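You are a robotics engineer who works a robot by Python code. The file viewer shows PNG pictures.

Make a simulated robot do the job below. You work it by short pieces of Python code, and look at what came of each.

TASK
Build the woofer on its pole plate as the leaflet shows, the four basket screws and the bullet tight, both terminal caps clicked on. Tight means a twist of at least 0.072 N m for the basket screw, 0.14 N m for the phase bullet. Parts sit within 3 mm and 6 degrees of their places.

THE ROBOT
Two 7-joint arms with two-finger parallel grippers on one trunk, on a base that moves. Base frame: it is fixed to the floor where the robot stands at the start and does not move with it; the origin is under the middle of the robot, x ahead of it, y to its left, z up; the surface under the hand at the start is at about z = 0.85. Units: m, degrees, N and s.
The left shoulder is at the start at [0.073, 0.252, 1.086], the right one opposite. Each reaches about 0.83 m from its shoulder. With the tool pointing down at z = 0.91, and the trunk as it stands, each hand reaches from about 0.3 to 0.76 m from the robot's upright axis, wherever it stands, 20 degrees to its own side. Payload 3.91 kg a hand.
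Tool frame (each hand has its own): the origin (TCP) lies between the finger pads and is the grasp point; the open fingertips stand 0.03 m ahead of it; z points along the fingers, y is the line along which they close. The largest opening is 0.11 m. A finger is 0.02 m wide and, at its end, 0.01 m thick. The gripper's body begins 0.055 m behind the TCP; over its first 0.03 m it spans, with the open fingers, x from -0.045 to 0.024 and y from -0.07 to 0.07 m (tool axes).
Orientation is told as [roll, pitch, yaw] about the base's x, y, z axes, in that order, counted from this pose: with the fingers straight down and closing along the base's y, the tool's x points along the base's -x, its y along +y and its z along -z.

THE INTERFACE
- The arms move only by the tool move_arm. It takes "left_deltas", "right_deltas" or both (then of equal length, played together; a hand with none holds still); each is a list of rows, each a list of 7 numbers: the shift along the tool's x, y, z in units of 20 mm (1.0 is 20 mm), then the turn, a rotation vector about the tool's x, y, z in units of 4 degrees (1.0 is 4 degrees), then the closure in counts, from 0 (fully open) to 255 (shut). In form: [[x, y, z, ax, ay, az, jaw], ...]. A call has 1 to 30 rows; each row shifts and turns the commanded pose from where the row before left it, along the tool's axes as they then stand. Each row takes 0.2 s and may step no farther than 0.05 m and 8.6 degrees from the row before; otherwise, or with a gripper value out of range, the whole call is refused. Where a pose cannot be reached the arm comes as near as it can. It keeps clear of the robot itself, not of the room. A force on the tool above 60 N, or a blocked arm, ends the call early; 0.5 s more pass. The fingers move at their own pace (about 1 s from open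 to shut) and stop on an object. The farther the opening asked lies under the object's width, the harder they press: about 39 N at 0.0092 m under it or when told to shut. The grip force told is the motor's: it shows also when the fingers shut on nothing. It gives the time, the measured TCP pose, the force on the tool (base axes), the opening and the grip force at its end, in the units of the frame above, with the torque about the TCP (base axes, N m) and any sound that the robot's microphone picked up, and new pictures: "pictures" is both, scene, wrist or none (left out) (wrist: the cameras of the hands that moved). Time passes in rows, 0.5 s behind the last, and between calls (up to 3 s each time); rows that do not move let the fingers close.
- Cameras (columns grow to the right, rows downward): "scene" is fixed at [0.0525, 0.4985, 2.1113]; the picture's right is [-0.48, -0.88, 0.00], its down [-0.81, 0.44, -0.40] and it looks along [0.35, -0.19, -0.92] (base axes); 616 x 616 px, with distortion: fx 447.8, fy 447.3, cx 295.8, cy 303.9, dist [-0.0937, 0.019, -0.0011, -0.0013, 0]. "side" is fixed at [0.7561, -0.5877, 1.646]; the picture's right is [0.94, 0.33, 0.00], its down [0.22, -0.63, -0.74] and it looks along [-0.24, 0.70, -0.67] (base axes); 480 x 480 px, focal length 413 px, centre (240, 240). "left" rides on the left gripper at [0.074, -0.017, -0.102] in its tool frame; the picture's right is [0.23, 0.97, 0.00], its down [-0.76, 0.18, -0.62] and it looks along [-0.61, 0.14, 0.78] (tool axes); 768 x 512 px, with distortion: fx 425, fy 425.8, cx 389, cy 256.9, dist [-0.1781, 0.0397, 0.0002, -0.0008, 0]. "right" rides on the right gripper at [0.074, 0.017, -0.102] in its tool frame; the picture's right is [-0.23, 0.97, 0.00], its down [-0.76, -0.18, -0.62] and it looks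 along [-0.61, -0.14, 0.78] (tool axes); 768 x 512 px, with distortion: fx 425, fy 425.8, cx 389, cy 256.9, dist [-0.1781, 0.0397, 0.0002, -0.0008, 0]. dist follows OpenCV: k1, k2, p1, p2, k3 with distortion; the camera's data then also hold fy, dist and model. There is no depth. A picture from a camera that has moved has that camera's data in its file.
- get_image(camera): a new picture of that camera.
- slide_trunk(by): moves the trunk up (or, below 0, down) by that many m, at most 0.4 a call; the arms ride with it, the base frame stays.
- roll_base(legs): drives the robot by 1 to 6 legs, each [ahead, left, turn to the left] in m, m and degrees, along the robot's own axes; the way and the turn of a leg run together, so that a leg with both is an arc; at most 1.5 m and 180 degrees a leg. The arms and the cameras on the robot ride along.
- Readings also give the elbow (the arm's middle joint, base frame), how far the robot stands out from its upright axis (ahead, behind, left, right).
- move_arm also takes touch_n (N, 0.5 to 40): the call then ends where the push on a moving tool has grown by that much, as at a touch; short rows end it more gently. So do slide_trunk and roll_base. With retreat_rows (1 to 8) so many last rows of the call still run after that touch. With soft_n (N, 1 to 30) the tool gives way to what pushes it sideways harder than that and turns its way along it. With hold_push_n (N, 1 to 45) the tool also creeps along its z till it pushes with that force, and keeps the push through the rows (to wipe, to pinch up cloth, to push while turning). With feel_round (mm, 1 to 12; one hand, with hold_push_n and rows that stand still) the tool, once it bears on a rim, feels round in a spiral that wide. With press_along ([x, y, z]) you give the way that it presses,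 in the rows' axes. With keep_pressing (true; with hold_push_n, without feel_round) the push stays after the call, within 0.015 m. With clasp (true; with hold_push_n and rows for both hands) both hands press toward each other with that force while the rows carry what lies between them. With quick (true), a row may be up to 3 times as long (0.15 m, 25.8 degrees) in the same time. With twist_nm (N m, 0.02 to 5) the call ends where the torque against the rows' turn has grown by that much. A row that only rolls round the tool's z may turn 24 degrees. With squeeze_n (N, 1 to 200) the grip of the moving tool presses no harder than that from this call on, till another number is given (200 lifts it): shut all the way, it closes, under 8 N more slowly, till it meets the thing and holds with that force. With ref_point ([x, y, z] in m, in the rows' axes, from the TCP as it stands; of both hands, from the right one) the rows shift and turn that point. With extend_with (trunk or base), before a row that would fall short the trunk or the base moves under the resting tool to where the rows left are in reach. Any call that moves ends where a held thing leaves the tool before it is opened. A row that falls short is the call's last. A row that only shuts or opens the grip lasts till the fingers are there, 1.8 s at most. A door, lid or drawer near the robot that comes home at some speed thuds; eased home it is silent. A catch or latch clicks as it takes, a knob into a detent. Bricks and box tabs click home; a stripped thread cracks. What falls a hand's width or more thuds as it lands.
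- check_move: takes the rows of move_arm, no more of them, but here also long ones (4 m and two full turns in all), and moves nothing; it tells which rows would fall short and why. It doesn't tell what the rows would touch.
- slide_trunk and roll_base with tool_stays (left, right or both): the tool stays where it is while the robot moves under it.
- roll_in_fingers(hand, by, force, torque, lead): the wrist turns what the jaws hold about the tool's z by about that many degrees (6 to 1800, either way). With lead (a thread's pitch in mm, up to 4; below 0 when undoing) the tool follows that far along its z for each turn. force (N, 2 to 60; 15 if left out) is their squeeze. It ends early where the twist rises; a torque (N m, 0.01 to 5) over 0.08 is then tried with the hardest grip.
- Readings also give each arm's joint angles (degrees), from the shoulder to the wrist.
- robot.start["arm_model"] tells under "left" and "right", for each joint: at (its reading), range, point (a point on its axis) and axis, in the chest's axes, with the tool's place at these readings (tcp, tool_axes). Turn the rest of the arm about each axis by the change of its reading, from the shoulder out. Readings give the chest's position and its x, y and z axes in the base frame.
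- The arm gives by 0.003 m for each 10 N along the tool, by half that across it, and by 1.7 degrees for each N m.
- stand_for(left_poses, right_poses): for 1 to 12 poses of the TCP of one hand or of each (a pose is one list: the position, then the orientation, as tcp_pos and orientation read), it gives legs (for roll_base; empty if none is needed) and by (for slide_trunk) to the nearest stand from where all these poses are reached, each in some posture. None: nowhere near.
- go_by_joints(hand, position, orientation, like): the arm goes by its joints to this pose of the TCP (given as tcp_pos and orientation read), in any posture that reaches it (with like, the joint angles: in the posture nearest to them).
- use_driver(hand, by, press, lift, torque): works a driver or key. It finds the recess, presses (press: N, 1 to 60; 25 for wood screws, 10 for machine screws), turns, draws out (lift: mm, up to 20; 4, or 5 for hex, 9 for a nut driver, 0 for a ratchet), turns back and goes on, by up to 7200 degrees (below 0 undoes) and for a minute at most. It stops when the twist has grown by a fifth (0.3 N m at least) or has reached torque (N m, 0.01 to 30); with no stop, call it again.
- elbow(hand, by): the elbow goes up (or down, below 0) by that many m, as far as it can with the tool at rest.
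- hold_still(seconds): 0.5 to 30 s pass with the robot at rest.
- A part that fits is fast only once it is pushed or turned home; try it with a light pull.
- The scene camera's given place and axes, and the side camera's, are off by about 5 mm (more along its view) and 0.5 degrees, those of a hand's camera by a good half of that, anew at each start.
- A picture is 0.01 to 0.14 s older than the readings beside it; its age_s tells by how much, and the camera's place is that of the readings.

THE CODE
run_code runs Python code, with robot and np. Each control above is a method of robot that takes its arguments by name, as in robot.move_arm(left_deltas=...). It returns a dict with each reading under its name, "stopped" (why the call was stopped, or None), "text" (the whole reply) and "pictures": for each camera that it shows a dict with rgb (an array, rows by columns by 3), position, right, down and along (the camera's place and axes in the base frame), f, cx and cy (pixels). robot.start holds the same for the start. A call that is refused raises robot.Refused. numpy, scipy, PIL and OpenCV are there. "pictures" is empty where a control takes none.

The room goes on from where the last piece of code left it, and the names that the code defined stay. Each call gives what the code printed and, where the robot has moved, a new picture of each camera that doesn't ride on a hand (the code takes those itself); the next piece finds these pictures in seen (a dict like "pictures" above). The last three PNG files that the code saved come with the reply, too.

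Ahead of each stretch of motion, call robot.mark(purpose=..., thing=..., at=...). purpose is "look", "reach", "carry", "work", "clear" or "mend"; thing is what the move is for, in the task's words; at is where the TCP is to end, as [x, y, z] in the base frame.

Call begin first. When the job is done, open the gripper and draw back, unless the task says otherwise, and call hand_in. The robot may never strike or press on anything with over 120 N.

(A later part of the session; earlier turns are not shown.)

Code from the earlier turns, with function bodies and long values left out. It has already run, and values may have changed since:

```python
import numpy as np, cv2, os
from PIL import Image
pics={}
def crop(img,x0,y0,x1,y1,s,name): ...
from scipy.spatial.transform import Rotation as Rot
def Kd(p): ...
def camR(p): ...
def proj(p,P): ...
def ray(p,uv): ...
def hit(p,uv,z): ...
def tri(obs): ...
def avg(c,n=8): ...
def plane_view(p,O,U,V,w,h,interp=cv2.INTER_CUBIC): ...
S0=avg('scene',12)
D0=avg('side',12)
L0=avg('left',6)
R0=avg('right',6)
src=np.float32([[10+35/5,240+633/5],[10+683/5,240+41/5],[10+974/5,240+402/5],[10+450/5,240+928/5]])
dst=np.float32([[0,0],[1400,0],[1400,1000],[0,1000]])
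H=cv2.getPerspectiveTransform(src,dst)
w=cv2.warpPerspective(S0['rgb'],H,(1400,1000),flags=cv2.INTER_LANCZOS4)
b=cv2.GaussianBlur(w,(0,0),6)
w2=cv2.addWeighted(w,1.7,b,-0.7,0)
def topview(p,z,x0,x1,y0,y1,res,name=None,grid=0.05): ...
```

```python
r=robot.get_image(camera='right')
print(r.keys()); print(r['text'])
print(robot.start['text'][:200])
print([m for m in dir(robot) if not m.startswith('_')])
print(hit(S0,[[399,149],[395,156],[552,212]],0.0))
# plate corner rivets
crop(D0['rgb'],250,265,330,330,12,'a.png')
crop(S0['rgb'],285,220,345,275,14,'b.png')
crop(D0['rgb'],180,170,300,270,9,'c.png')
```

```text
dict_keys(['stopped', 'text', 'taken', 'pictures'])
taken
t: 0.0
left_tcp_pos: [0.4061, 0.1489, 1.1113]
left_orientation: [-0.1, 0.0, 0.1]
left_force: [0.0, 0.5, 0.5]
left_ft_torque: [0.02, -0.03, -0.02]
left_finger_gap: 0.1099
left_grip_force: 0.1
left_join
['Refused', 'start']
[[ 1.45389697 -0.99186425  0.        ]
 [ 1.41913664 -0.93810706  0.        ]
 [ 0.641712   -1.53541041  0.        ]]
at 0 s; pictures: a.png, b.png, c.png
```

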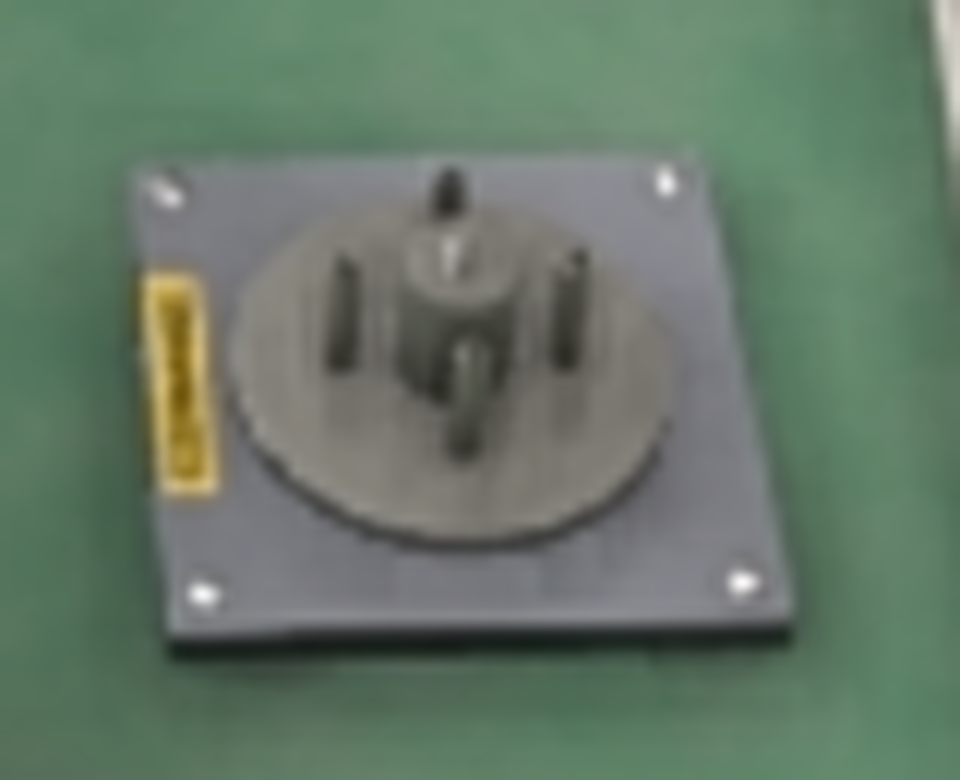

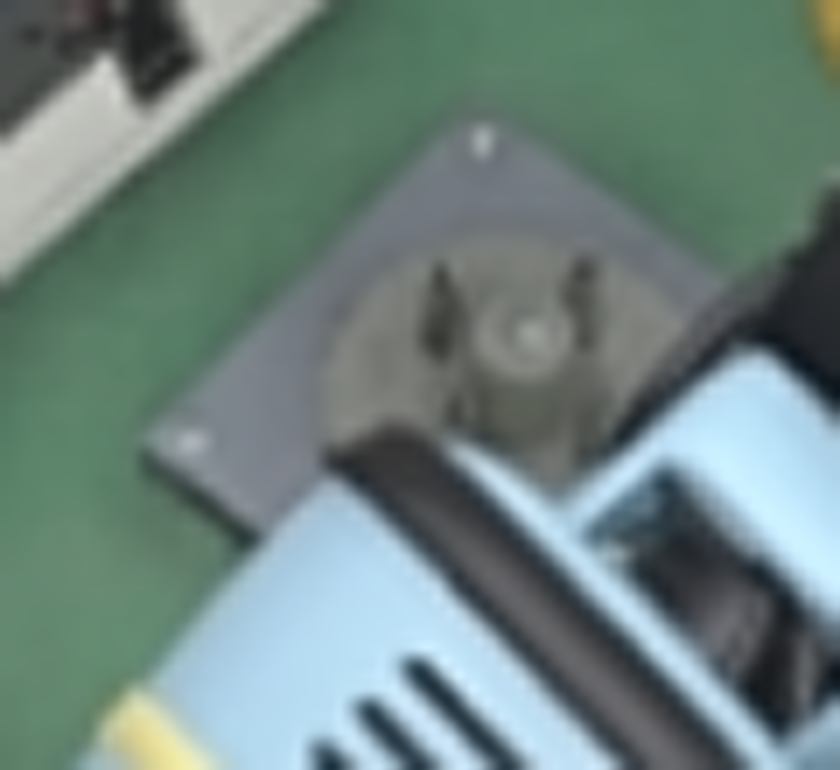

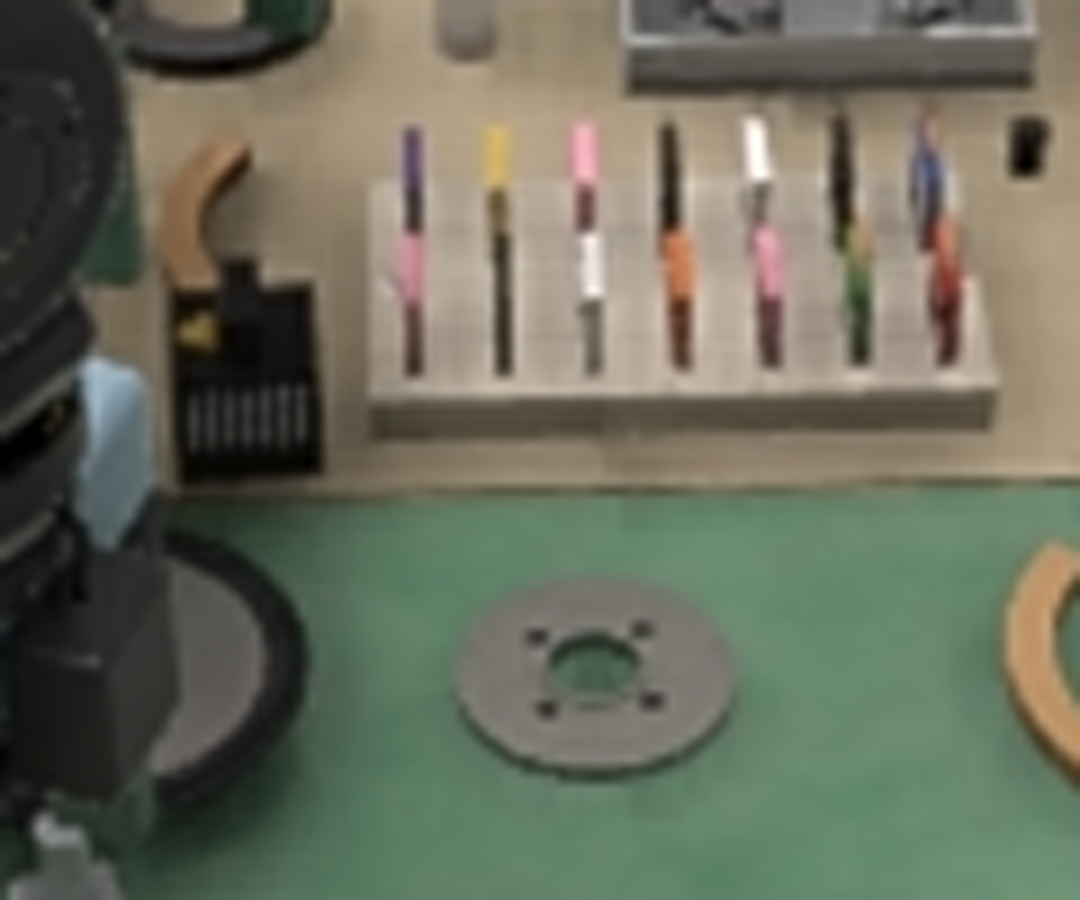

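```python
def cp(x0,y0,s): return lambda X,Y: np.array([x0+(X+.5)/s-.5,y0+(Y+.5)/s-.5])
cD=cp(250,265,12); cS=cp(285,220,14); cL=cp(0,0,2.8); cR=cp(240,0,2.8); cD2=cp(120,170,3.5); cS2=cp(180,130,3.5)
LM={
'NL':[(D0,cD(168,192)),(L0,cL(837,623)),(R0,cR(1231,294))],
'FL':[(D0,cD(666,181)),(L0,cL(906,838)),(R0,cR(1283,527)),(S0,cS(190,440))],
'NR':[(D0,cD(203,594)),(L0,cL(567,658))],
'FR':[(D0,cD(743,581)),(S0,cS(482,141))],
's1':[(D0,cD2(421,643)),(L0,cL(233,557)),(R0,cR(592,457))],
's2':[(D0,cD2(422,681)),(L0,cL(180,569)),(R0,cR(525,496))],
's3':[(D0,cD2(423,720)),(L0,cL(128,578)),(R0,cR(459,533))],
's4':[(D0,cD2(425,762)),(L0,cL(77,588)),(R0,cR(396,570))],
'stud':[(D0,cD(450,240)),(L0,cL(716,828)),(R0,cR(1186,548)),(S0,cS(530,330))],
'sleeve':[(D0,cD2(796,653)),(S0,cS2(522,235))],
'spider':[(D0,cD2(599,661)),(S0,cS2(616,308)),(R0,cR(701,668))],
'mag1':[(D0,cD2(966,663)),(S0,cS2(441,180))],
'tp':[(D0,cD2(441,260)),(L0,cL(1235,462))],
'bhole':[(D0,cD2(251,546)),(L0,cL(324,186))],
'tblack':[(D0,cD2(264,635)),(R0,cR(412,262))],
'tred':[(D0,cD2(204,636)),(R0,cR(336,154))],
}
for k,o in LM.items():
    X,e=tri(o); print(k,np.round(X,4),e)
print(robot.stand_for(right_poses=[[0.915,-0.015,0.885,0,0,20],[0.645,0.075,0.91,0,0,20],[0.82,-0.045,0.885,0,0,20]]))
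print(robot.stand_for(right_poses=[[0.915,-0.015,0.885,0,0,20],[0.645,0.075,0.91,0,0,20],[0.82,-0.045,0.885,0,0,20]],left_poses=[[0.23,0.535,0.885,0,0,20],[0.645,0.075,0.91,0,0,20]]))
print(robot.stand_for(left_poses=[[0.535,0.97,0.9,0,0,20]]))
```

```text
NL [0.5807 0.096  0.8672] [array([0.2, 0.6]), array([-1. ,  0.5]), array([ 2.1, -1.5])]
FL [0.6817 0.1389 0.8617] [array([1.4, 0.9]), array([ 3.7, -0.9]), array([ 3.2, -0.9]), array([ 1.9, -0.6])]
NR [ 0.617  -0.0011  0.8677] [array([ 0.1, -0.1]), array([-0.2, -0.3])]
FR [0.718  0.0448 0.8601] [array([ 1.3, -0.4]), array([0.8, 0.6])]
s1 [ 0.5946 -0.1249  0.875 ] [array([ 0.2, -0.2]), array([0.3, 0.7]), array([-1.1, -0.9])]
s2 [ 0.6039 -0.1488  0.875 ] [array([ 0.4, -0.4]), array([0.3, 0.2]), array([-1.4, -0.6])]
s3 [ 0.6127 -0.1728  0.8751] [array([ 0.3, -0.4]), array([0.5, 0.3]), array([-1.4, -0.5])]
s4 [ 0.6221 -0.1971  0.8752] [array([ 0.1, -0.5]), array([1. , 0.4]), array([-1.8, -0.2])]
stud [0.6493 0.0698 0.9054] [array([1.7, 0.6]), array([ 4. , -1.4]), array([ 4. , -2.7]), array([ 2.1, -1.1])]
sleeve [ 0.8142 -0.0484  0.8647] [array([ 1.2, -0.3]), array([0.6, 0.5])]
spider [ 0.7021 -0.0908  0.8567] [array([1.6, 0.6]), array([1.5, 0.3]), array([ 3.7, -0.7])]
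mag1 [ 0.9152 -0.015   0.8566] [array([ 1.3, -0.4]), array([0.6, 0.6])]
tp [0.4911 0.2162 0.8625] [array([-0.2,  0.1]), array([0.4, 0.7])]
bhole [ 0.4599 -0.0824  0.8563] [array([-0.,  0.]), array([0.1, 0.1])]
tblack [ 0.5119 -0.1653  0.9014] [array([ 1. , -0.5]), array([-2.4, -1.6])]
tred [ 0.4791 -0.1778  0.9016] [array([ 1.1, -0.4]), array([-2.7, -2. ])]
{'stopped': None, 'text': 'legs: [[0.15, -0.075, 0.0], [0.0, 0.0, 60.0]]\nby: 0.0', 'legs': [[0.15, -0.075, 0.0], [0.0, 0.0, 60.0]], 'by': 0.0, 'pictures': {}}
{'stopped': None, 'text': 'legs: [[0.225, 0.0, 0.0], [0.0, 0.0, 15.0]]\nby: 0.0', 'legs': [[0.225, 0.0, 0.0], [0.0, 0.0, 15.0]], 'by': 0.0, 'pictures': {}}
{'stopped': None, 'text': 'legs: [[0.0, 0.45, 0.0]]\nby: 0.0', 'legs': [[0.0, 0.45, 0.0]], 'by': 0.0, 'pictures': {}}
at 0 s; pictures: scene, side
```

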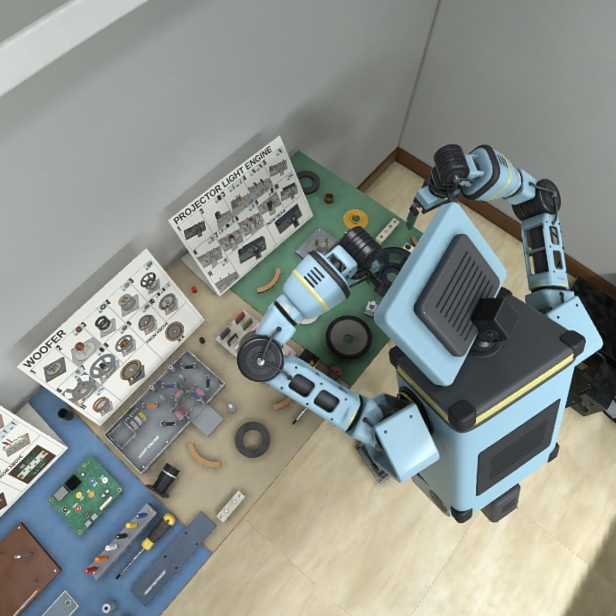

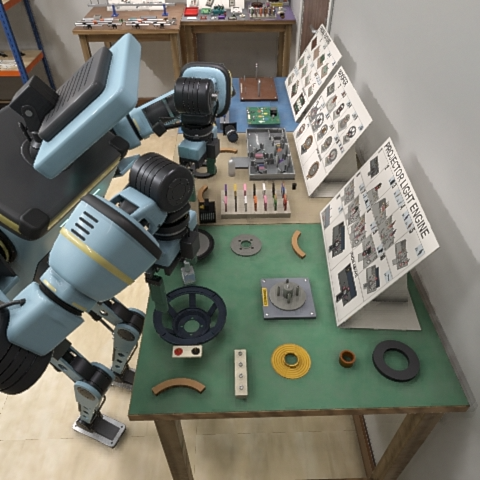

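```python
RT0=np.diag([-1.,1,-1])
def Rof(o): return Rot.from_euler('xyz',o,degrees=True).as_matrix()@RT0
def oof(R): return Rot.from_matrix(R@RT0.T).as_euler('xyz',degrees=True)
st=dict(robot.start)
TH=np.radians(19.7); EA=np.array([np.cos(TH),np.sin(TH),0]); EB=np.array([-np.sin(TH),np.cos(TH),0]); EZ=np.array([0,0,1.])
def ab(P): P=np.array(P,float); return np.round([P[...,0]*EA[0]+P[...,1]*EA[1],P[...,0]*EB[0]+P[...,1]*EB[1]],4)
def xyz(a,b,z): return a*EA+b*EB+z*EZ
def meas(h): return np.array(st[h+'_tcp_pos'],float),Rof(st[h+'_orientation'])
def delta(p0,R0_,p1,R1,jaw):
    return list(R0_.T@(p1-p0)/0.02)+list(np.degrees(Rot.from_matrix(R0_.T@R1).as_rotvec())/4)+[float(jaw)]
def chk(h,poses):
    p,R=meas(h); rows=[]
    for q,o in poses:
        q=np.array(q,float); R1=o if np.ndim(o)==2 else Rof(o); rows.append(delta(p,R,q,R1,0)); p,R=q,R1
    r=robot.check_move(**{h+'_deltas':rows}); return r['text']
for q,o in [([0.82,-0.045,0.885],[0,0,0]),([0.915,-0.015,0.885],[0,0,0]),([0.645,0.075,0.92],[0,0,20]),([0.645,0.075,1.0],[0,0,20])]:
    print(q,chk('right',[(q,o)]),'\n')
print(chk('left',[([0.23,0.535,0.885],[0,0,20])]))
AM=robot.start['arm_model']
def fk(h,q):
    m=AM[h]; R=np.eye(3); t=np.zeros(3); pts=[];axs=[]
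    for i in range(7):
        ax=np.array(m['axis'][i]); ax=ax/np.linalg.norm(ax); pt=np.array(m['point'][i])
        pts.append(R@pt+t); axs.append(R@ax)
        Ri=Rot.from_rotvec(ax*np.radians(q[i]-m['at'][i])).as_matrix()
        t=R@(pt-Ri@pt)+t; R=R@Ri
    return R@np.array(m['tcp'])+t, R@np.array(m['tool_axes']).T, np.array(pts), np.array(axs)
def chest(): return np.array(st['chest position']),np.array(st['chest axes']).T
for h in ['left','right']:
    p,R,pts,axs=fk(h,st[h+'_joint angles']); c,C=chest(); print(h,C@p+c,np.round(oof(C@R),2)); print(np.round(pts@C.T+c,3))
# robot body
print('foot L',hit(S0,[[360,447],[383,482],[390,475]],0.03)); print('feet side',hit(D0,[[75,425],[117,445],[125,432],[83,413],[135,383]],0.03))
print('table corner',hit(D0,[[129,415],[469,405]],0.85),ab(hit(D0,[[129,415],[469,405]],0.85)))
```

```text
[0.82, -0.045, 0.885] right hand would fall short: row 1 (row 1: the arm is stretched; short by 0.166 m and 0.0 degrees; no clear posture reaches the last pose from here; it does with the base 0.2 m ahead and 0.0 to the left; with extend_with the robot looks for a place from which the rows are in reach) 

[0.915, -0.015, 0.885] right hand would fall short: row 1 (row 1: the arm is stretched; short by 0.275 m and 0.0 degrees; no clear posture reaches the last pose from here; it does with the base 0.3 m ahead and 0.0 to the left; with extend_with the robot looks for a place from which the rows are in reach) 

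[0.645, 0.075, 0.92] right hand would fall short: row 1 (row 1: the arm would meet the robot's body; short by 0.037 m and 2.0 degrees; no clear posture reaches the last pose from here; it does with the base 0.1 m ahead and 0.0 to the left; it does with the tool turned by [27.0, -13.0, 0.0] degrees about the base axes; with extend_with the robot looks for a place from which the rows are in reach) 

[0.645, 0.075, 1.0] right hand would fall short: row 1 (row 1: the arm would meet the robot's body; short by 0.049 m and 3.0 degrees; no clear posture reaches the last pose from here; it does with the base 0.1 m ahead and 0.0 to the left; it does with the tool turned by [27.0, -13.0, 0.0] degrees about the base axes; with extend_with the robot looks for a place from which the rows are in reach) 

every row is in reach
left [0.40634484 0.14744099 1.11212965] [-0.03 -0.04  0.12]
[[0.073 0.181 1.087]
 [0.073 0.251 1.087]
 [0.146 0.312 1.118]
 [0.33  0.43  1.203]
 [0.372 0.345 1.244]
 [0.406 0.148 1.302]
 [0.406 0.148 1.247]]
right [ 0.49008826 -0.15894334  1.12019714] [-0.04 -0.07 -0.07]
[[ 0.073 -0.183  1.087]
 [ 0.073 -0.253  1.087]
 [ 0.156 -0.305  1.108]
 [ 0.36  -0.402  1.172]
 [ 0.419 -0.334  1.221]
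 [ 0.49  -0.159  1.31 ]
 [ 0.49  -0.159  1.255]]
foot L [[ 0.08353149  0.15209725  0.03      ]
 [-0.09488988  0.14188494  0.03      ]
 [-0.08519202  0.09898525  0.03      ]]
feet side [[-0.0846919  -0.13276839  0.03      ]
 [ 0.11031523 -0.14404513  0.03      ]
 [ 0.11347813 -0.09192703  0.03      ]
 [-0.0836294  -0.08193337  0.03      ]
 [ 0.04661054  0.10000203  0.03      ]]
table corner [[ 0.4297789  -0.3122629   0.85      ]
 [ 1.05872371 -0.07094534  0.85      ]] [[ 0.2994  0.9728]
 [-0.4389 -0.4237]]
at 0 s; pictures: scene, side
```

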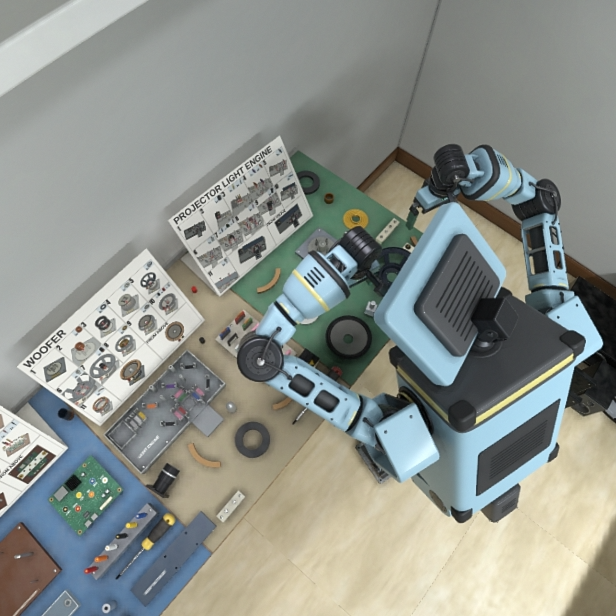

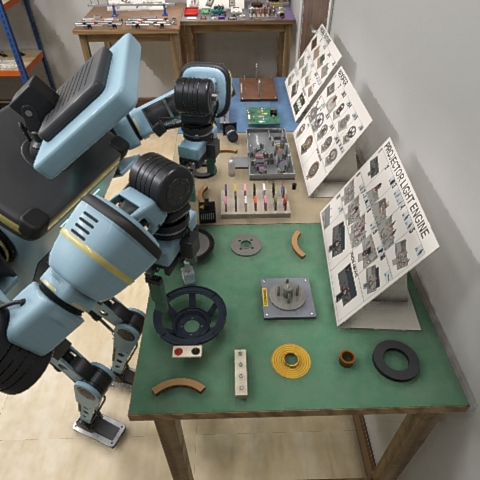

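```python
def hitplane(p,uv,n,d):
    v=ray(p,uv); n=np.array(n,float); t=(d-p['position']@n)/(v@n); return p['position']+v*t[:,None]
c,C=chest()
for y in [0.14,0.16]:
    P=hitplane(S0,[[392,352],[455,420],[455,520],[398,395],[412,482]],[0,1,0],y); print(np.round(P,3)); print(np.round((P-c)@C,3))
crop(S0['rgb'],330,190,616,560,3,'a.png')
crop(D0['rgb'],0,20,240,460,2.5,'b.png')
```

```text
[[ 0.221  0.14   1.072]
 [ 0.015  0.14   1.173]
 [-0.235  0.14   0.742]
 [ 0.136  0.14   0.921]
 [-0.109  0.14   0.519]]
[[ 0.154  0.141  0.063]
 [-0.075  0.141  0.045]
 [-0.069  0.141 -0.454]
 [ 0.159  0.141 -0.11 ]
 [ 0.154  0.141 -0.581]]
[[ 0.211  0.16   1.13 ]
 [ 0.017  0.16   1.226]
 [-0.219  0.16   0.818]
 [ 0.131  0.16   0.987]
 [-0.1    0.16   0.608]]
[[ 0.117  0.161  0.108]
 [-0.1    0.161  0.091]
 [-0.094  0.161 -0.38 ]
 [ 0.121  0.161 -0.056]
 [ 0.116  0.161 -0.5  ]]
at 0 s; pictures: a.png, b.png
```

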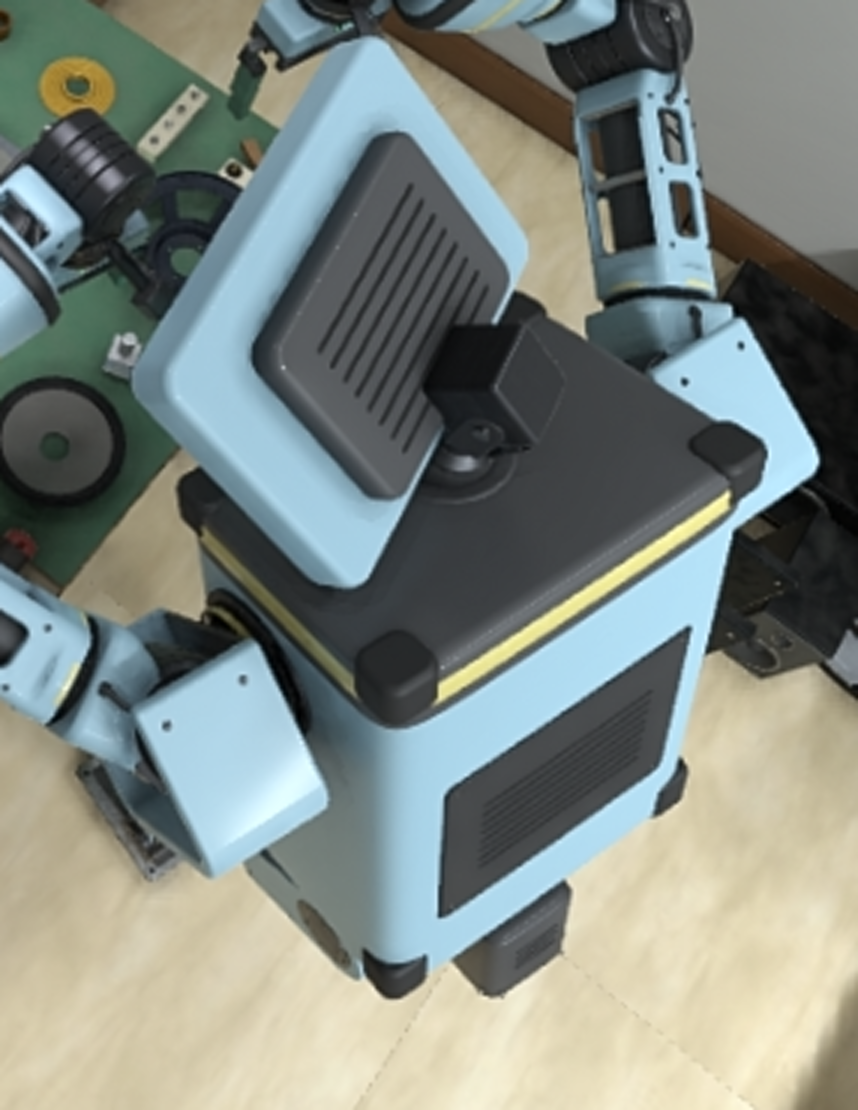

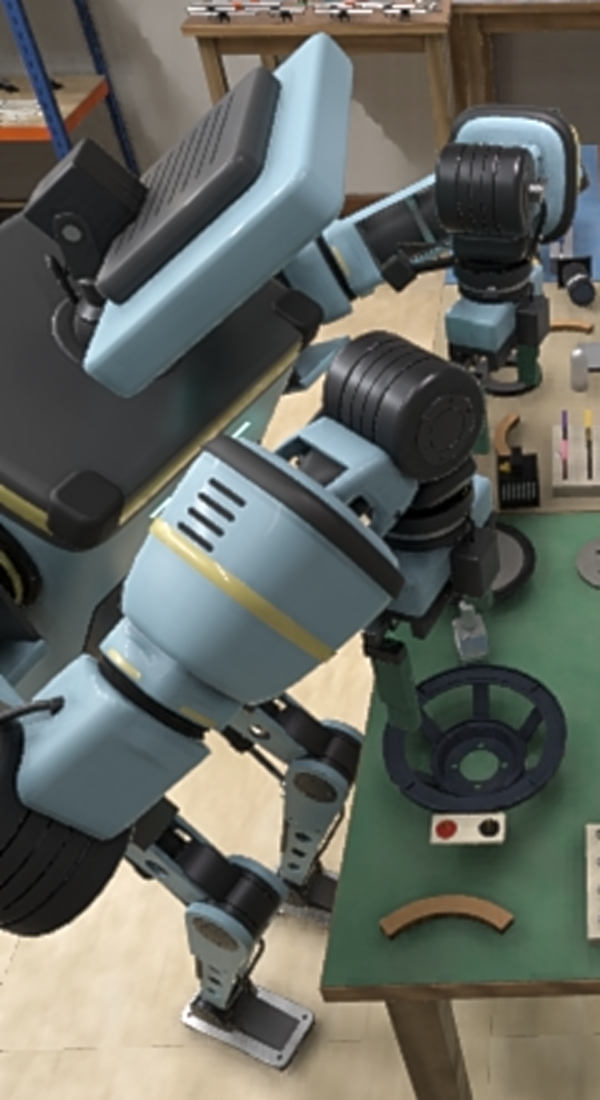

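```python
print('knee',hitplane(D0,[[87,392]],[0,1,0],-0.155),hitplane(D0,[[114,378]],[0,1,0],-0.1))
P=hitplane(D0,[[154,421],[180,421],[168,479],[186,479]],EB,-0.39); print('leg',np.round(P,3),ab(P))
for h,p in [('left',L0),('right',R0)]:
    t,R=meas(h)
    print(h,'cam in tool',np.round(R.T@(p['position']-t),4)); print(np.round(camR(p)@R,4))
    pts=np.array([[sx*0.01,sy*(0.055+k*0.01),0.03] for sy in(-1,1) for sx in(-1,1) for k in (0,1)])
    uv=proj(p,pts@R.T+t); print(np.round(uv,1))
    s=6; out=[]
    for g in (uv[:4],uv[4:]):
        m=g.mean(0).astype(int); x0,y0=m[0]-55,m[1]-40
        im=cv2.resize(p['rgb'][y0:y0+140,x0:x0+110],None,fx=s,fy=s,interpolation=cv2.INTER_CUBIC)
        im=np.clip(im.astype(float)*1.6,0,255).astype(np.uint8)
        for u in g: cv2.circle(im,(int((u[0]-x0+.5)*s),int((u[1]-y0+.5)*s)),3,(255,0,0),-1)
        out.append(im); print('origin',x0,y0)
    Image.fromarray(np.hstack(out)).save('a.png' if h=='left' else 'b.png')
for x in [0.68,0.72,0.76,0.8]:
    print(x,chk('right',[([x,-0.2,0.885],[0,0,0])]))
```

```text
knee [[ 0.10930707 -0.155       0.45402112]] [[ 0.17700833 -0.1         0.48427008]]
leg [[ 0.435 -0.259  0.714]
 [ 0.49  -0.239  0.713]
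 [ 0.423 -0.263  0.34 ]
 [ 0.472 -0.245  0.339]] [[ 0.322   0.3808  0.3099  0.3615]
 [-0.39   -0.39   -0.39   -0.39  ]]
left cam in tool [ 0.073  -0.0183 -0.1015]
[[ 2.280e-01  9.737e-01 -6.000e-04]
 [-7.606e-01  1.777e-01 -6.244e-01]
 [-6.079e-01  1.428e-01  7.811e-01]]
[[236.2 185.7]
 [209.1 180.8]
 [237.9 134.2]
 [208.8 129. ]
 [522.6 241.8]
 [544.9 246.5]
 [544.3 199.2]
 [567.7 205. ]]
origin 167 117
origin 489 183
right cam in tool [ 0.0716  0.0172 -0.1016]
[[-2.262e-01  9.741e-01 -4.000e-04]
 [-7.610e-01 -1.770e-01 -6.241e-01]
 [-6.080e-01 -1.409e-01  7.813e-01]]
[[255.7 238.3]
 [233.1 243. ]
 [233.9 195.1]
 [210.2 200.9]
 [543.7 182. ]
 [570.7 177.1]
 [542.1 130. ]
 [571.2 124.9]]
origin 178 179
origin 501 113
0.68 every row is in reach
0.72 right hand would fall short: row 1 (row 1: joint 7 at its end (1 is at the shoulder); short by 0.009 m and 0.0 degrees; the last pose is in reach with the trunk moved by -0.05 m; with extend_with the robot looks for a place from which the rows are in reach)
0.76 right hand would fall short: row 1 (row 1: joint 7 at its end (1 is at the shoulder); short by 0.063 m and 0.0 degrees; no clear posture reaches the last pose from here; it does with the base 0.1 m ahead and 0.0 to the left; it does with the tool turned by [0.0, -30.0, 0.0] degrees about the base axes; with extend_with the robot looks for a place from which the rows are in reach)
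0.8 right hand would fall short: row 1 (row 1: the arm is stretched; short by 0.115 m and 0.0 degrees; no clear posture reaches the last pose from here; it does with the base 0.2 m ahead and 0.0 to the left; with extend_with the robot looks for a place from which the rows are in reach)
at 0 s; pictures: scene, side, a.png, b.png
```

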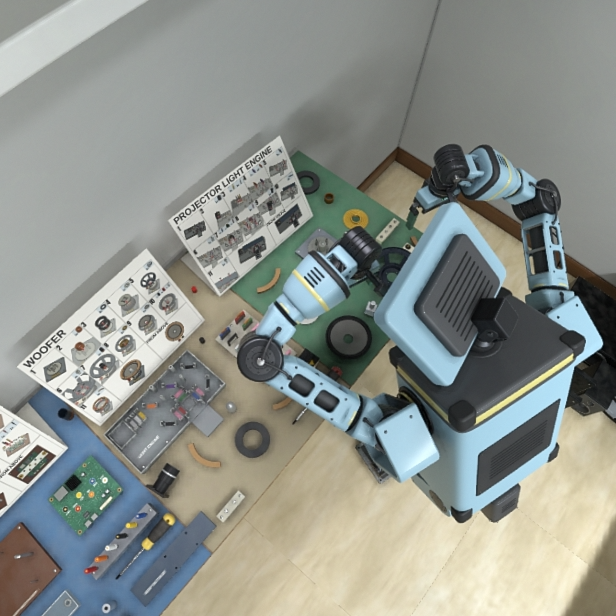

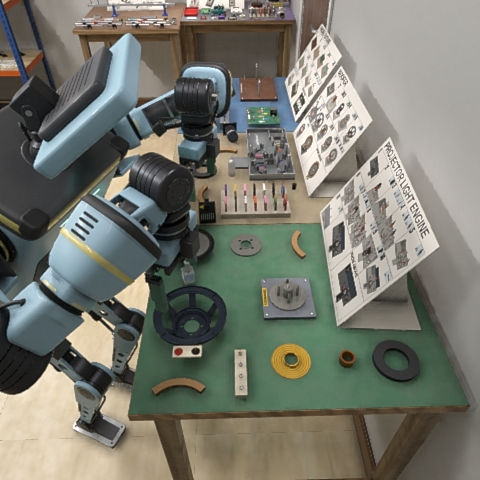

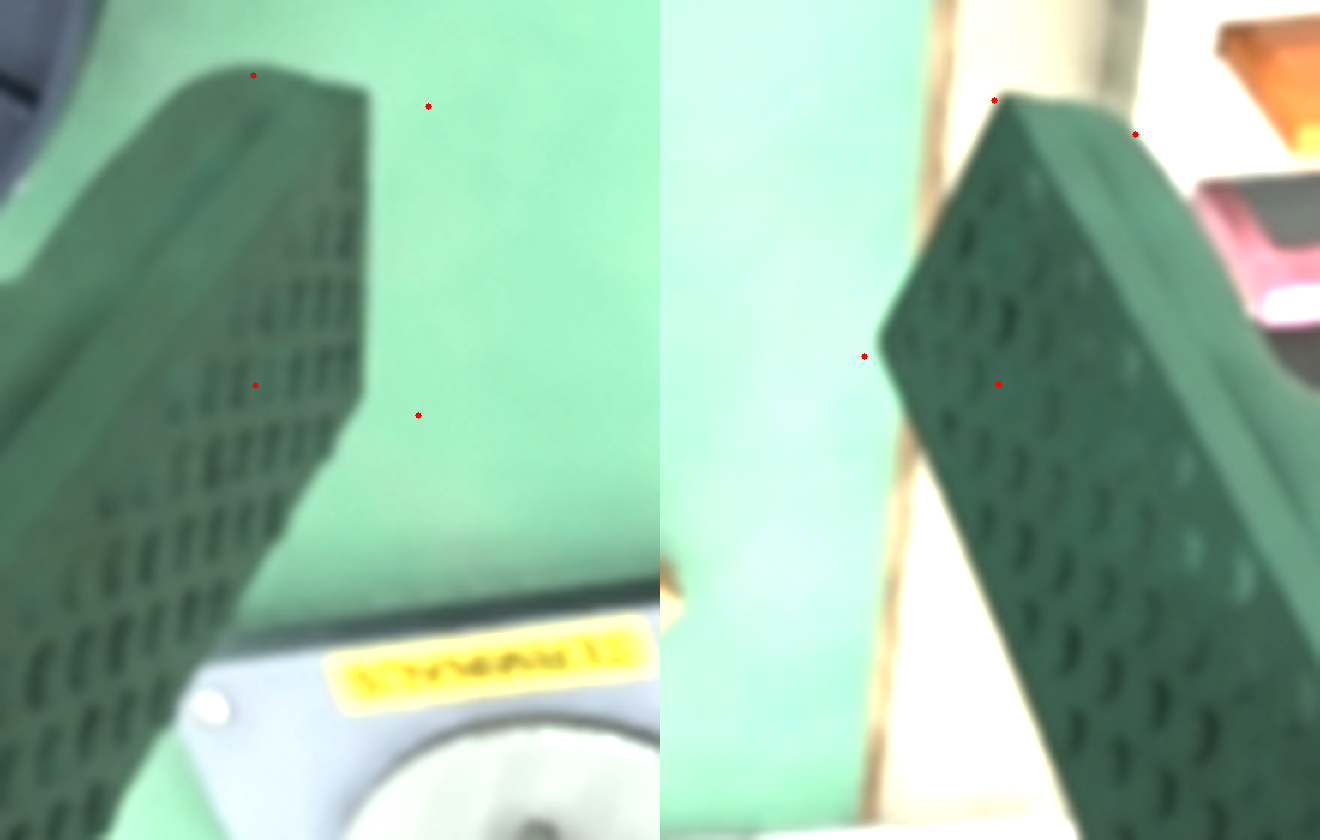

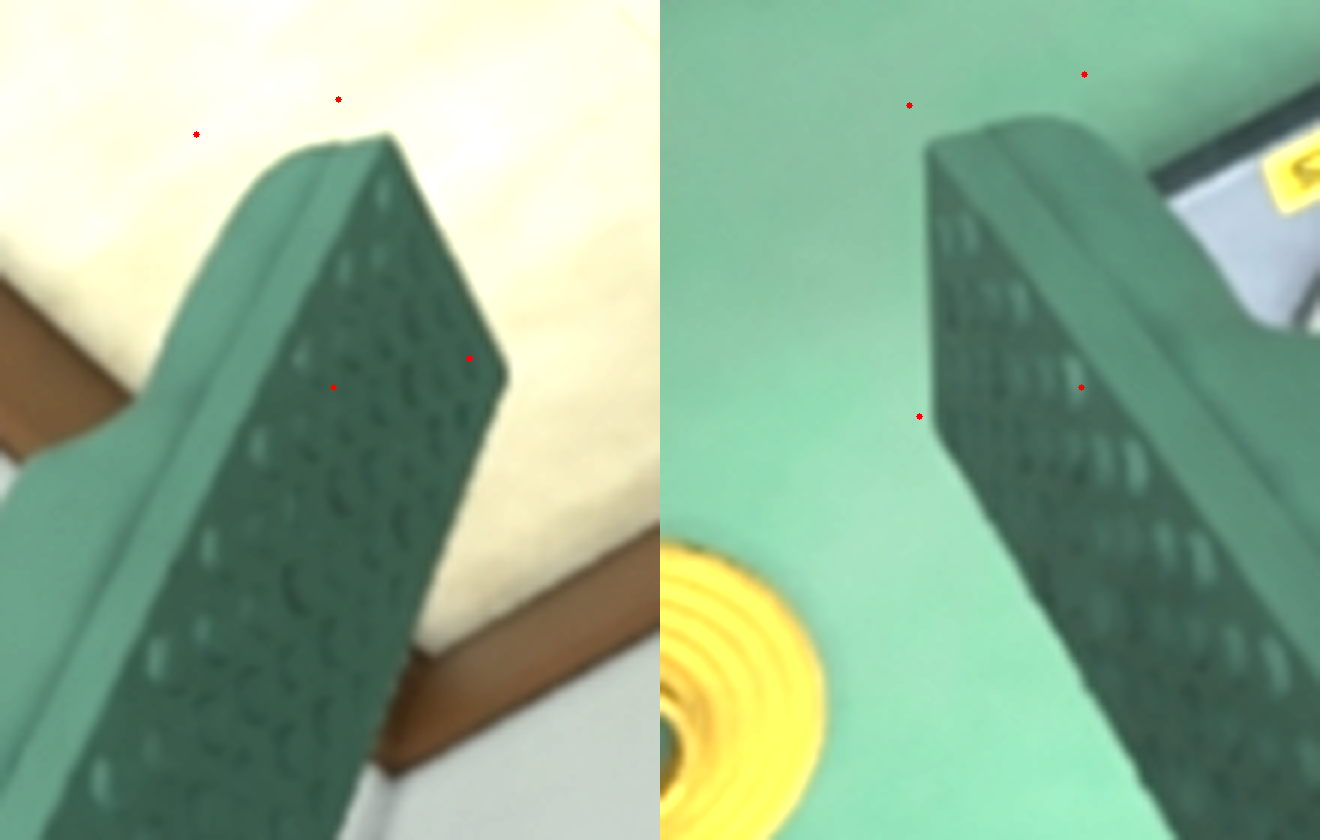

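```python
for k,o in {'BR':[(S0,cS2(465,299)),(D0,cD2(762,547))],'TR':[(S0,cS2(349,20)),(D0,cD2(1116,266))],'BL':[(S0,cS2(138,582)),(D0,cD2(700,150))]}.items():
    X,e=tri(o); print(k,np.round(X,3),ab(X),e)
print('floor thing',ab(hit(S0,[[575,280],[570,410],[610,415]],0.1)))
from scipy.interpolate import PchipInterpolator
from scipy.spatial.transform import Slerp
from scipy.ndimage import gaussian_filter1d
cmd={h:meas(h) for h in ('left','right')}; jaw={'left':0.,'right':0.}
def J(gap): return float(np.clip(255*(1-gap/0.11),0,255))
def upd(r):
    for k,v in r.items():
        if k not in('pictures',): st[k]=v
def brief(hs=('left','right')):
    for h in hs:
        print(h,'ab',ab(st[h+'_tcp_pos']),st[h+'_tcp_pos'],st[h+'_orientation'],'F',st[h+'_force'],'T',st[h+'_ft_torque'],'gap',st[h+'_finger_gap'],'grip',st[h+'_grip_force'],'err',np.round((meas(h)[0]-cmd[h][0])*1000,1),'q',st[h+'_joint angles'])
def path(h,wps,v=0.035,w=7.0,smooth=0.025,ease=True,start=None):
    """wps: (pos, R or rpy or None, jaw or None); returns dense samples and their time in rows"""
    p,R=start if start else cmd[h]; j=jaw[h]; P=[p];Rs=[R];Js=[j];T=[0.]
    for wp in wps:
        q=np.array(wp[0],float); o=wp[1] if len(wp)>1 else None; jj=wp[2] if len(wp)>2 and wp[2] is not None else j
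        R1=R if o is None else (o if np.ndim(o)==2 else Rof(o)); vv=wp[3] if len(wp)>3 else v
        rv=Rot.from_matrix(R1@R.T).as_rotvec(); dur=max(np.linalg.norm(q-p)/vv,np.degrees(np.linalg.norm(rv))/w,0.3)
        n=int(np.ceil(dur*20))
        for i in range(1,n+1):
            s=i/n; P.append(p+(q-p)*s); Rs.append(Rot.from_rotvec(rv*s).as_matrix()@R); Js.append(j+(jj-j)*s); T.append(T[-1]+dur/n)
        p,R,j=q,R1,jj
    return np.array(P),np.array(Rs),np.array(Js),np.array(T)
def sample(pa,n=None,sig=0.6):
    P,Rs,Js,T=pa; pad=2.2*sig; tot=T[-1]+2*pad
    n=n or int(np.ceil(tot)); tt=np.arange(-pad-2,T[-1]+pad+2,0.02)
    f=lambda A: gaussian_filter1d(np.stack([np.interp(tt,T,A[:,k]) for k in range(A.shape[1])],1),sig/0.02,axis=0,mode='nearest') if sig>0 else np.stack([np.interp(tt,T,A[:,k]) for k in range(A.shape[1])],1)
    Ps=f(P); Rm=f(Rs.reshape(-1,9)); out=[]
    for i in range(1,n+1):
        t=-pad+tot*i/n; k=np.argmin(abs(tt-t)); u,s,vt=np.linalg.svd(Rm[k].reshape(3,3))
        out.append((Ps[k],u@vt,float(np.interp(t+1,T,Js))))
    out[-1]=(P[-1],Rs[-1],Js[-1]); return out
def torows(start,S):
    p,R=start; rows=[]
    for q,R1,j in S: rows.append([float(x) for x in delta(p,R,q,R1,j)]); p,R=q,R1
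    return rows
def go(left=None,right=None,v=0.035,w=7.0,sig=0.6,dry=False,tail=0,quiet=False,**kw):
    W={h:x for h,x in(('left',left),('right',right)) if x is not None}
    pa={h:path(h,x,v,w) for h,x in W.items()}
    n=max(int(np.ceil(p[3][-1]+4.4*sig)) for p in pa.values())
    S={h:sample(p,n,sig) for h,p in pa.items()}
    for h in S: S[h]+= [S[h][-1]]*tail
    n+=tail
    if dry:
        if n<=30: print(n,'rows:',robot.check_move(**{h+'_deltas':torows(cmd[h],S[h]) for h in S})['text'])
        else:
            idx=np.linspace(0,n-1,30).astype(int); print(n,'rows(sub):',robot.check_move(**{h+'_deltas':torows(cmd[h],[S[h][i] for i in idx]) for h in S})['text'])
        return
    nch=int(np.ceil(n/30)); b=np.linspace(0,n,nch+1).astype(int)
    for i0,i1 in zip(b[:-1],b[1:]):
        r=robot.move_arm(**{h+'_deltas':torows(cmd[h],S[h][i0:i1]) for h in S},**kw); upd(r)
        for h in S: cmd[h]=S[h][i1-1][:2]; jaw[h]=S[h][i1-1][2]
        if r['stopped']:
            print('STOPPED:',r['stopped'])
            for h in S: cmd[h]=meas(h)
            break
    extra=[l for l in r['text'].split('\n') if not any(l.startswith(x) for x in('t:','left_','right_','trunk travel','robot x','stands out','chest '))]
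    if extra: print('TEXT:',extra)
    if not quiet: brief(tuple(S))
    return r
def walk_leg(a,b,head,cur=None):
    x,y,hd=cur if cur is not None else st['robot x, y, heading']; t=xyz(a,b,0)[:2]-[x,y]; th=np.radians(head-hd)
    c,s=np.cos(np.radians(hd)+th/2),np.sin(np.radians(hd)+th/2); k=1 if abs(th)<1e-6 else (th/2)/np.sin(th/2)
    return [float(k*(c*t[0]+s*t[1])),float(k*(-s*t[0]+c*t[1])),float(head-hd)]
SH={}
def shot(h,name,n=4):
    p=avg(h,n); p['tcp']=meas(h); p['cam']=h; p['gap']=st[h+'_finger_gap']; SH[name]=p; return p
for p,h,n in[(L0,'left','L0'),(R0,'right','R0')]:
    p['tcp']=meas(h); p['cam']=h; p['gap']=0.11; SH[n]=p
S0['cam']='scene'; D0['cam']='side'; SH['S0']=S0; SH['D0']=D0
print(walk_leg(0.175,-0.138,19.7))
```

```text
BR [0.782 0.033 0.853] [ 0.7474 -0.2327] [array([0.7, 0.6]), array([ 1.2, -0.4])]
TR [0.923 0.076 1.114] [ 0.8948 -0.2398] [array([0.3, 0.4]), array([ 0.7, -0.3])]
BL [0.66  0.433 0.858] [0.7676 0.1854] [array([0.5, 0.4]), array([ 0.6, -0.2])]
floor thing [[-0.2062 -0.5094 -0.6732]
 [-1.2614 -0.6362 -0.7431]]
[0.19729971609518376, -0.10921935315991772, 19.5]
at 0 s; pictures: none, as the robot has not moved
```

```python
robot.mark(purpose='reach',thing='copper sleeve',at=[0.814,-0.048,0.885])
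r=robot.roll_base(legs=[walk_leg(0.175,-0.138,19.7)]); upd(r); print(r['text'])
for h in cmd: cmd[h]=meas(h)
print(ab(st['robot x, y, heading'][:2]+[0]))
for h,n in(('left','L1'),('right','R1')):
    p=shot(h,n); t,R=p['tcp']; print(np.round(R.T@(p['position']-t),4)); print(np.round(camR(p)@R,4))
Image.fromarray(SH['L1']['rgb']).save('a.png'); Image.fromarray(SH['R1']['rgb']).save('b.png')
```

```text
t: 2.0
left_tcp_pos: [0.5418, 0.1998, 1.1108]
left_orientation: [0.0, 0.0, 19.2]
left_force: [0.1, -0.3, -0.7]
left_ft_torque: [-0.01, 0.02, -0.01]
left_finger_gap: 0.1099
left_grip_force: 0.1
left_joint angles: [143.8, 37.4, -78.0, 111.6, 117.6, -106.2, 80.3]
left_elbow: [0.3768, 0.4418, 1.2034]
right_tcp_pos: [0.7222, -0.0615, 1.1189]
right_orientation: [-0.1, 0.0, 19.2]
right_force: [0.3, -0.6, 0.7]
right_ft_torque: [-0.01, 0.0, -0.03]
right_finger_gap: 0.1099
right_grip_force: 0.1
right_joint angles: [135.5, 31.4, -71.0, 93.6, -74.4, 115.2, -112.1]
right_elbow: [0.6808, -0.3335, 1.1702]
trunk travel left (down, up): [-0.35, 0.164]
robot x, y, heading: [0.2043, -0.0768, 19.4]
stands out: [0.539, 0.306, 0.499, 0.476]
chest position: [0.2601, -0.0566, 1.0956]
chest axes: [[0.8113, 0.2828, -0.5117], [-0.3291, 0.9443, 0.0002], [0.4833, 0.1683, 0.8591]]
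[ 0.1665 -0.1412]
[ 0.0737 -0.0187 -0.1023]
[[ 2.293e-01  9.734e-01 -3.000e-04]
 [-7.613e-01  1.791e-01 -6.232e-01]
 [-6.066e-01  1.431e-01  7.821e-01]]
[ 0.0729  0.0163 -0.1028]
[[-0.2279  0.9737 -0.0029]
 [-0.7605 -0.1799 -0.6239]
 [-0.608  -0.14    0.7815]]
at 2 s; pictures: scene, side, a.png, b.png
```

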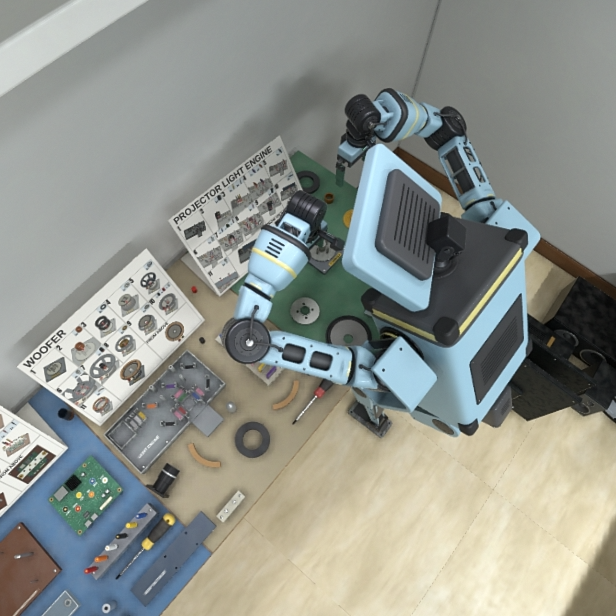

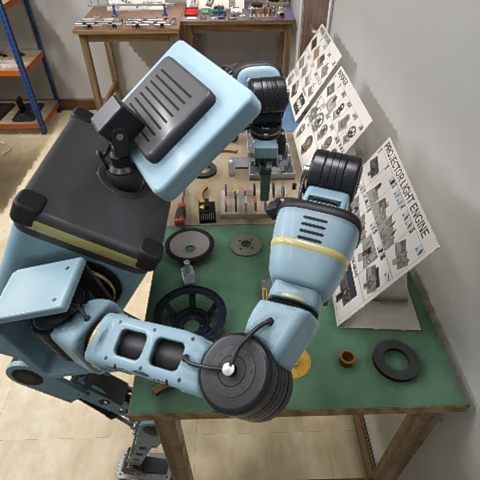

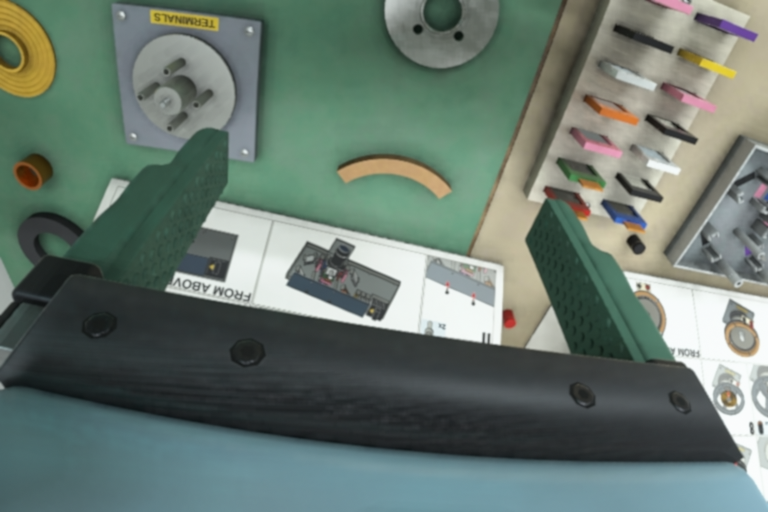

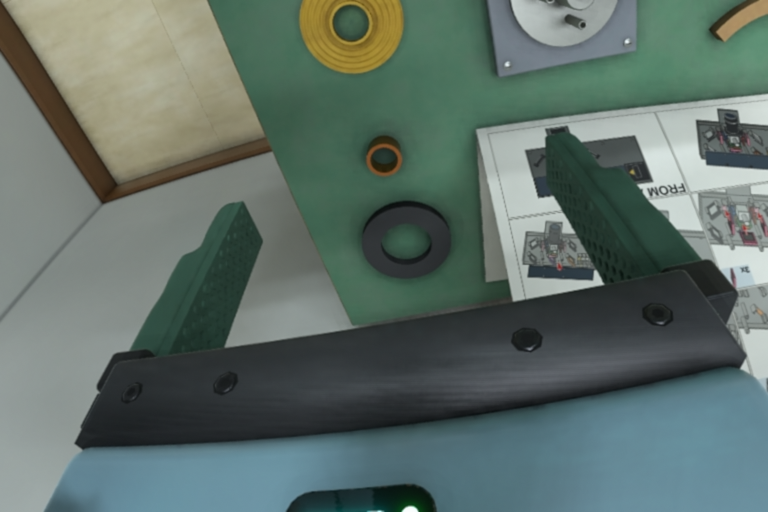

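```python
L1=SH['L1']; R1=SH['R1']
crop(L1['rgb'],100,0,280,170,6,'a.png')
crop(R1['rgb'],290,0,660,290,4,'b.png')
S1=avg('scene',6); S1['cam']='scene'; SH['S1']=S1; D1=avg('side',6); D1['cam']='side'; SH['D1']=D1
a=cv2.resize(S1['rgb'][300:440,260:380],None,fx=6,fy=6,interpolation=cv2.INTER_CUBIC)
b=cv2.resize(D1['rgb'][190:290,155:235],None,fx=8.4,fy=8.4,interpolation=cv2.INTER_CUBIC)
Image.fromarray(np.hstack([a,b])).save('c.png')
```

```text
at 2 s; pictures: a.png, b.png, c.png
```

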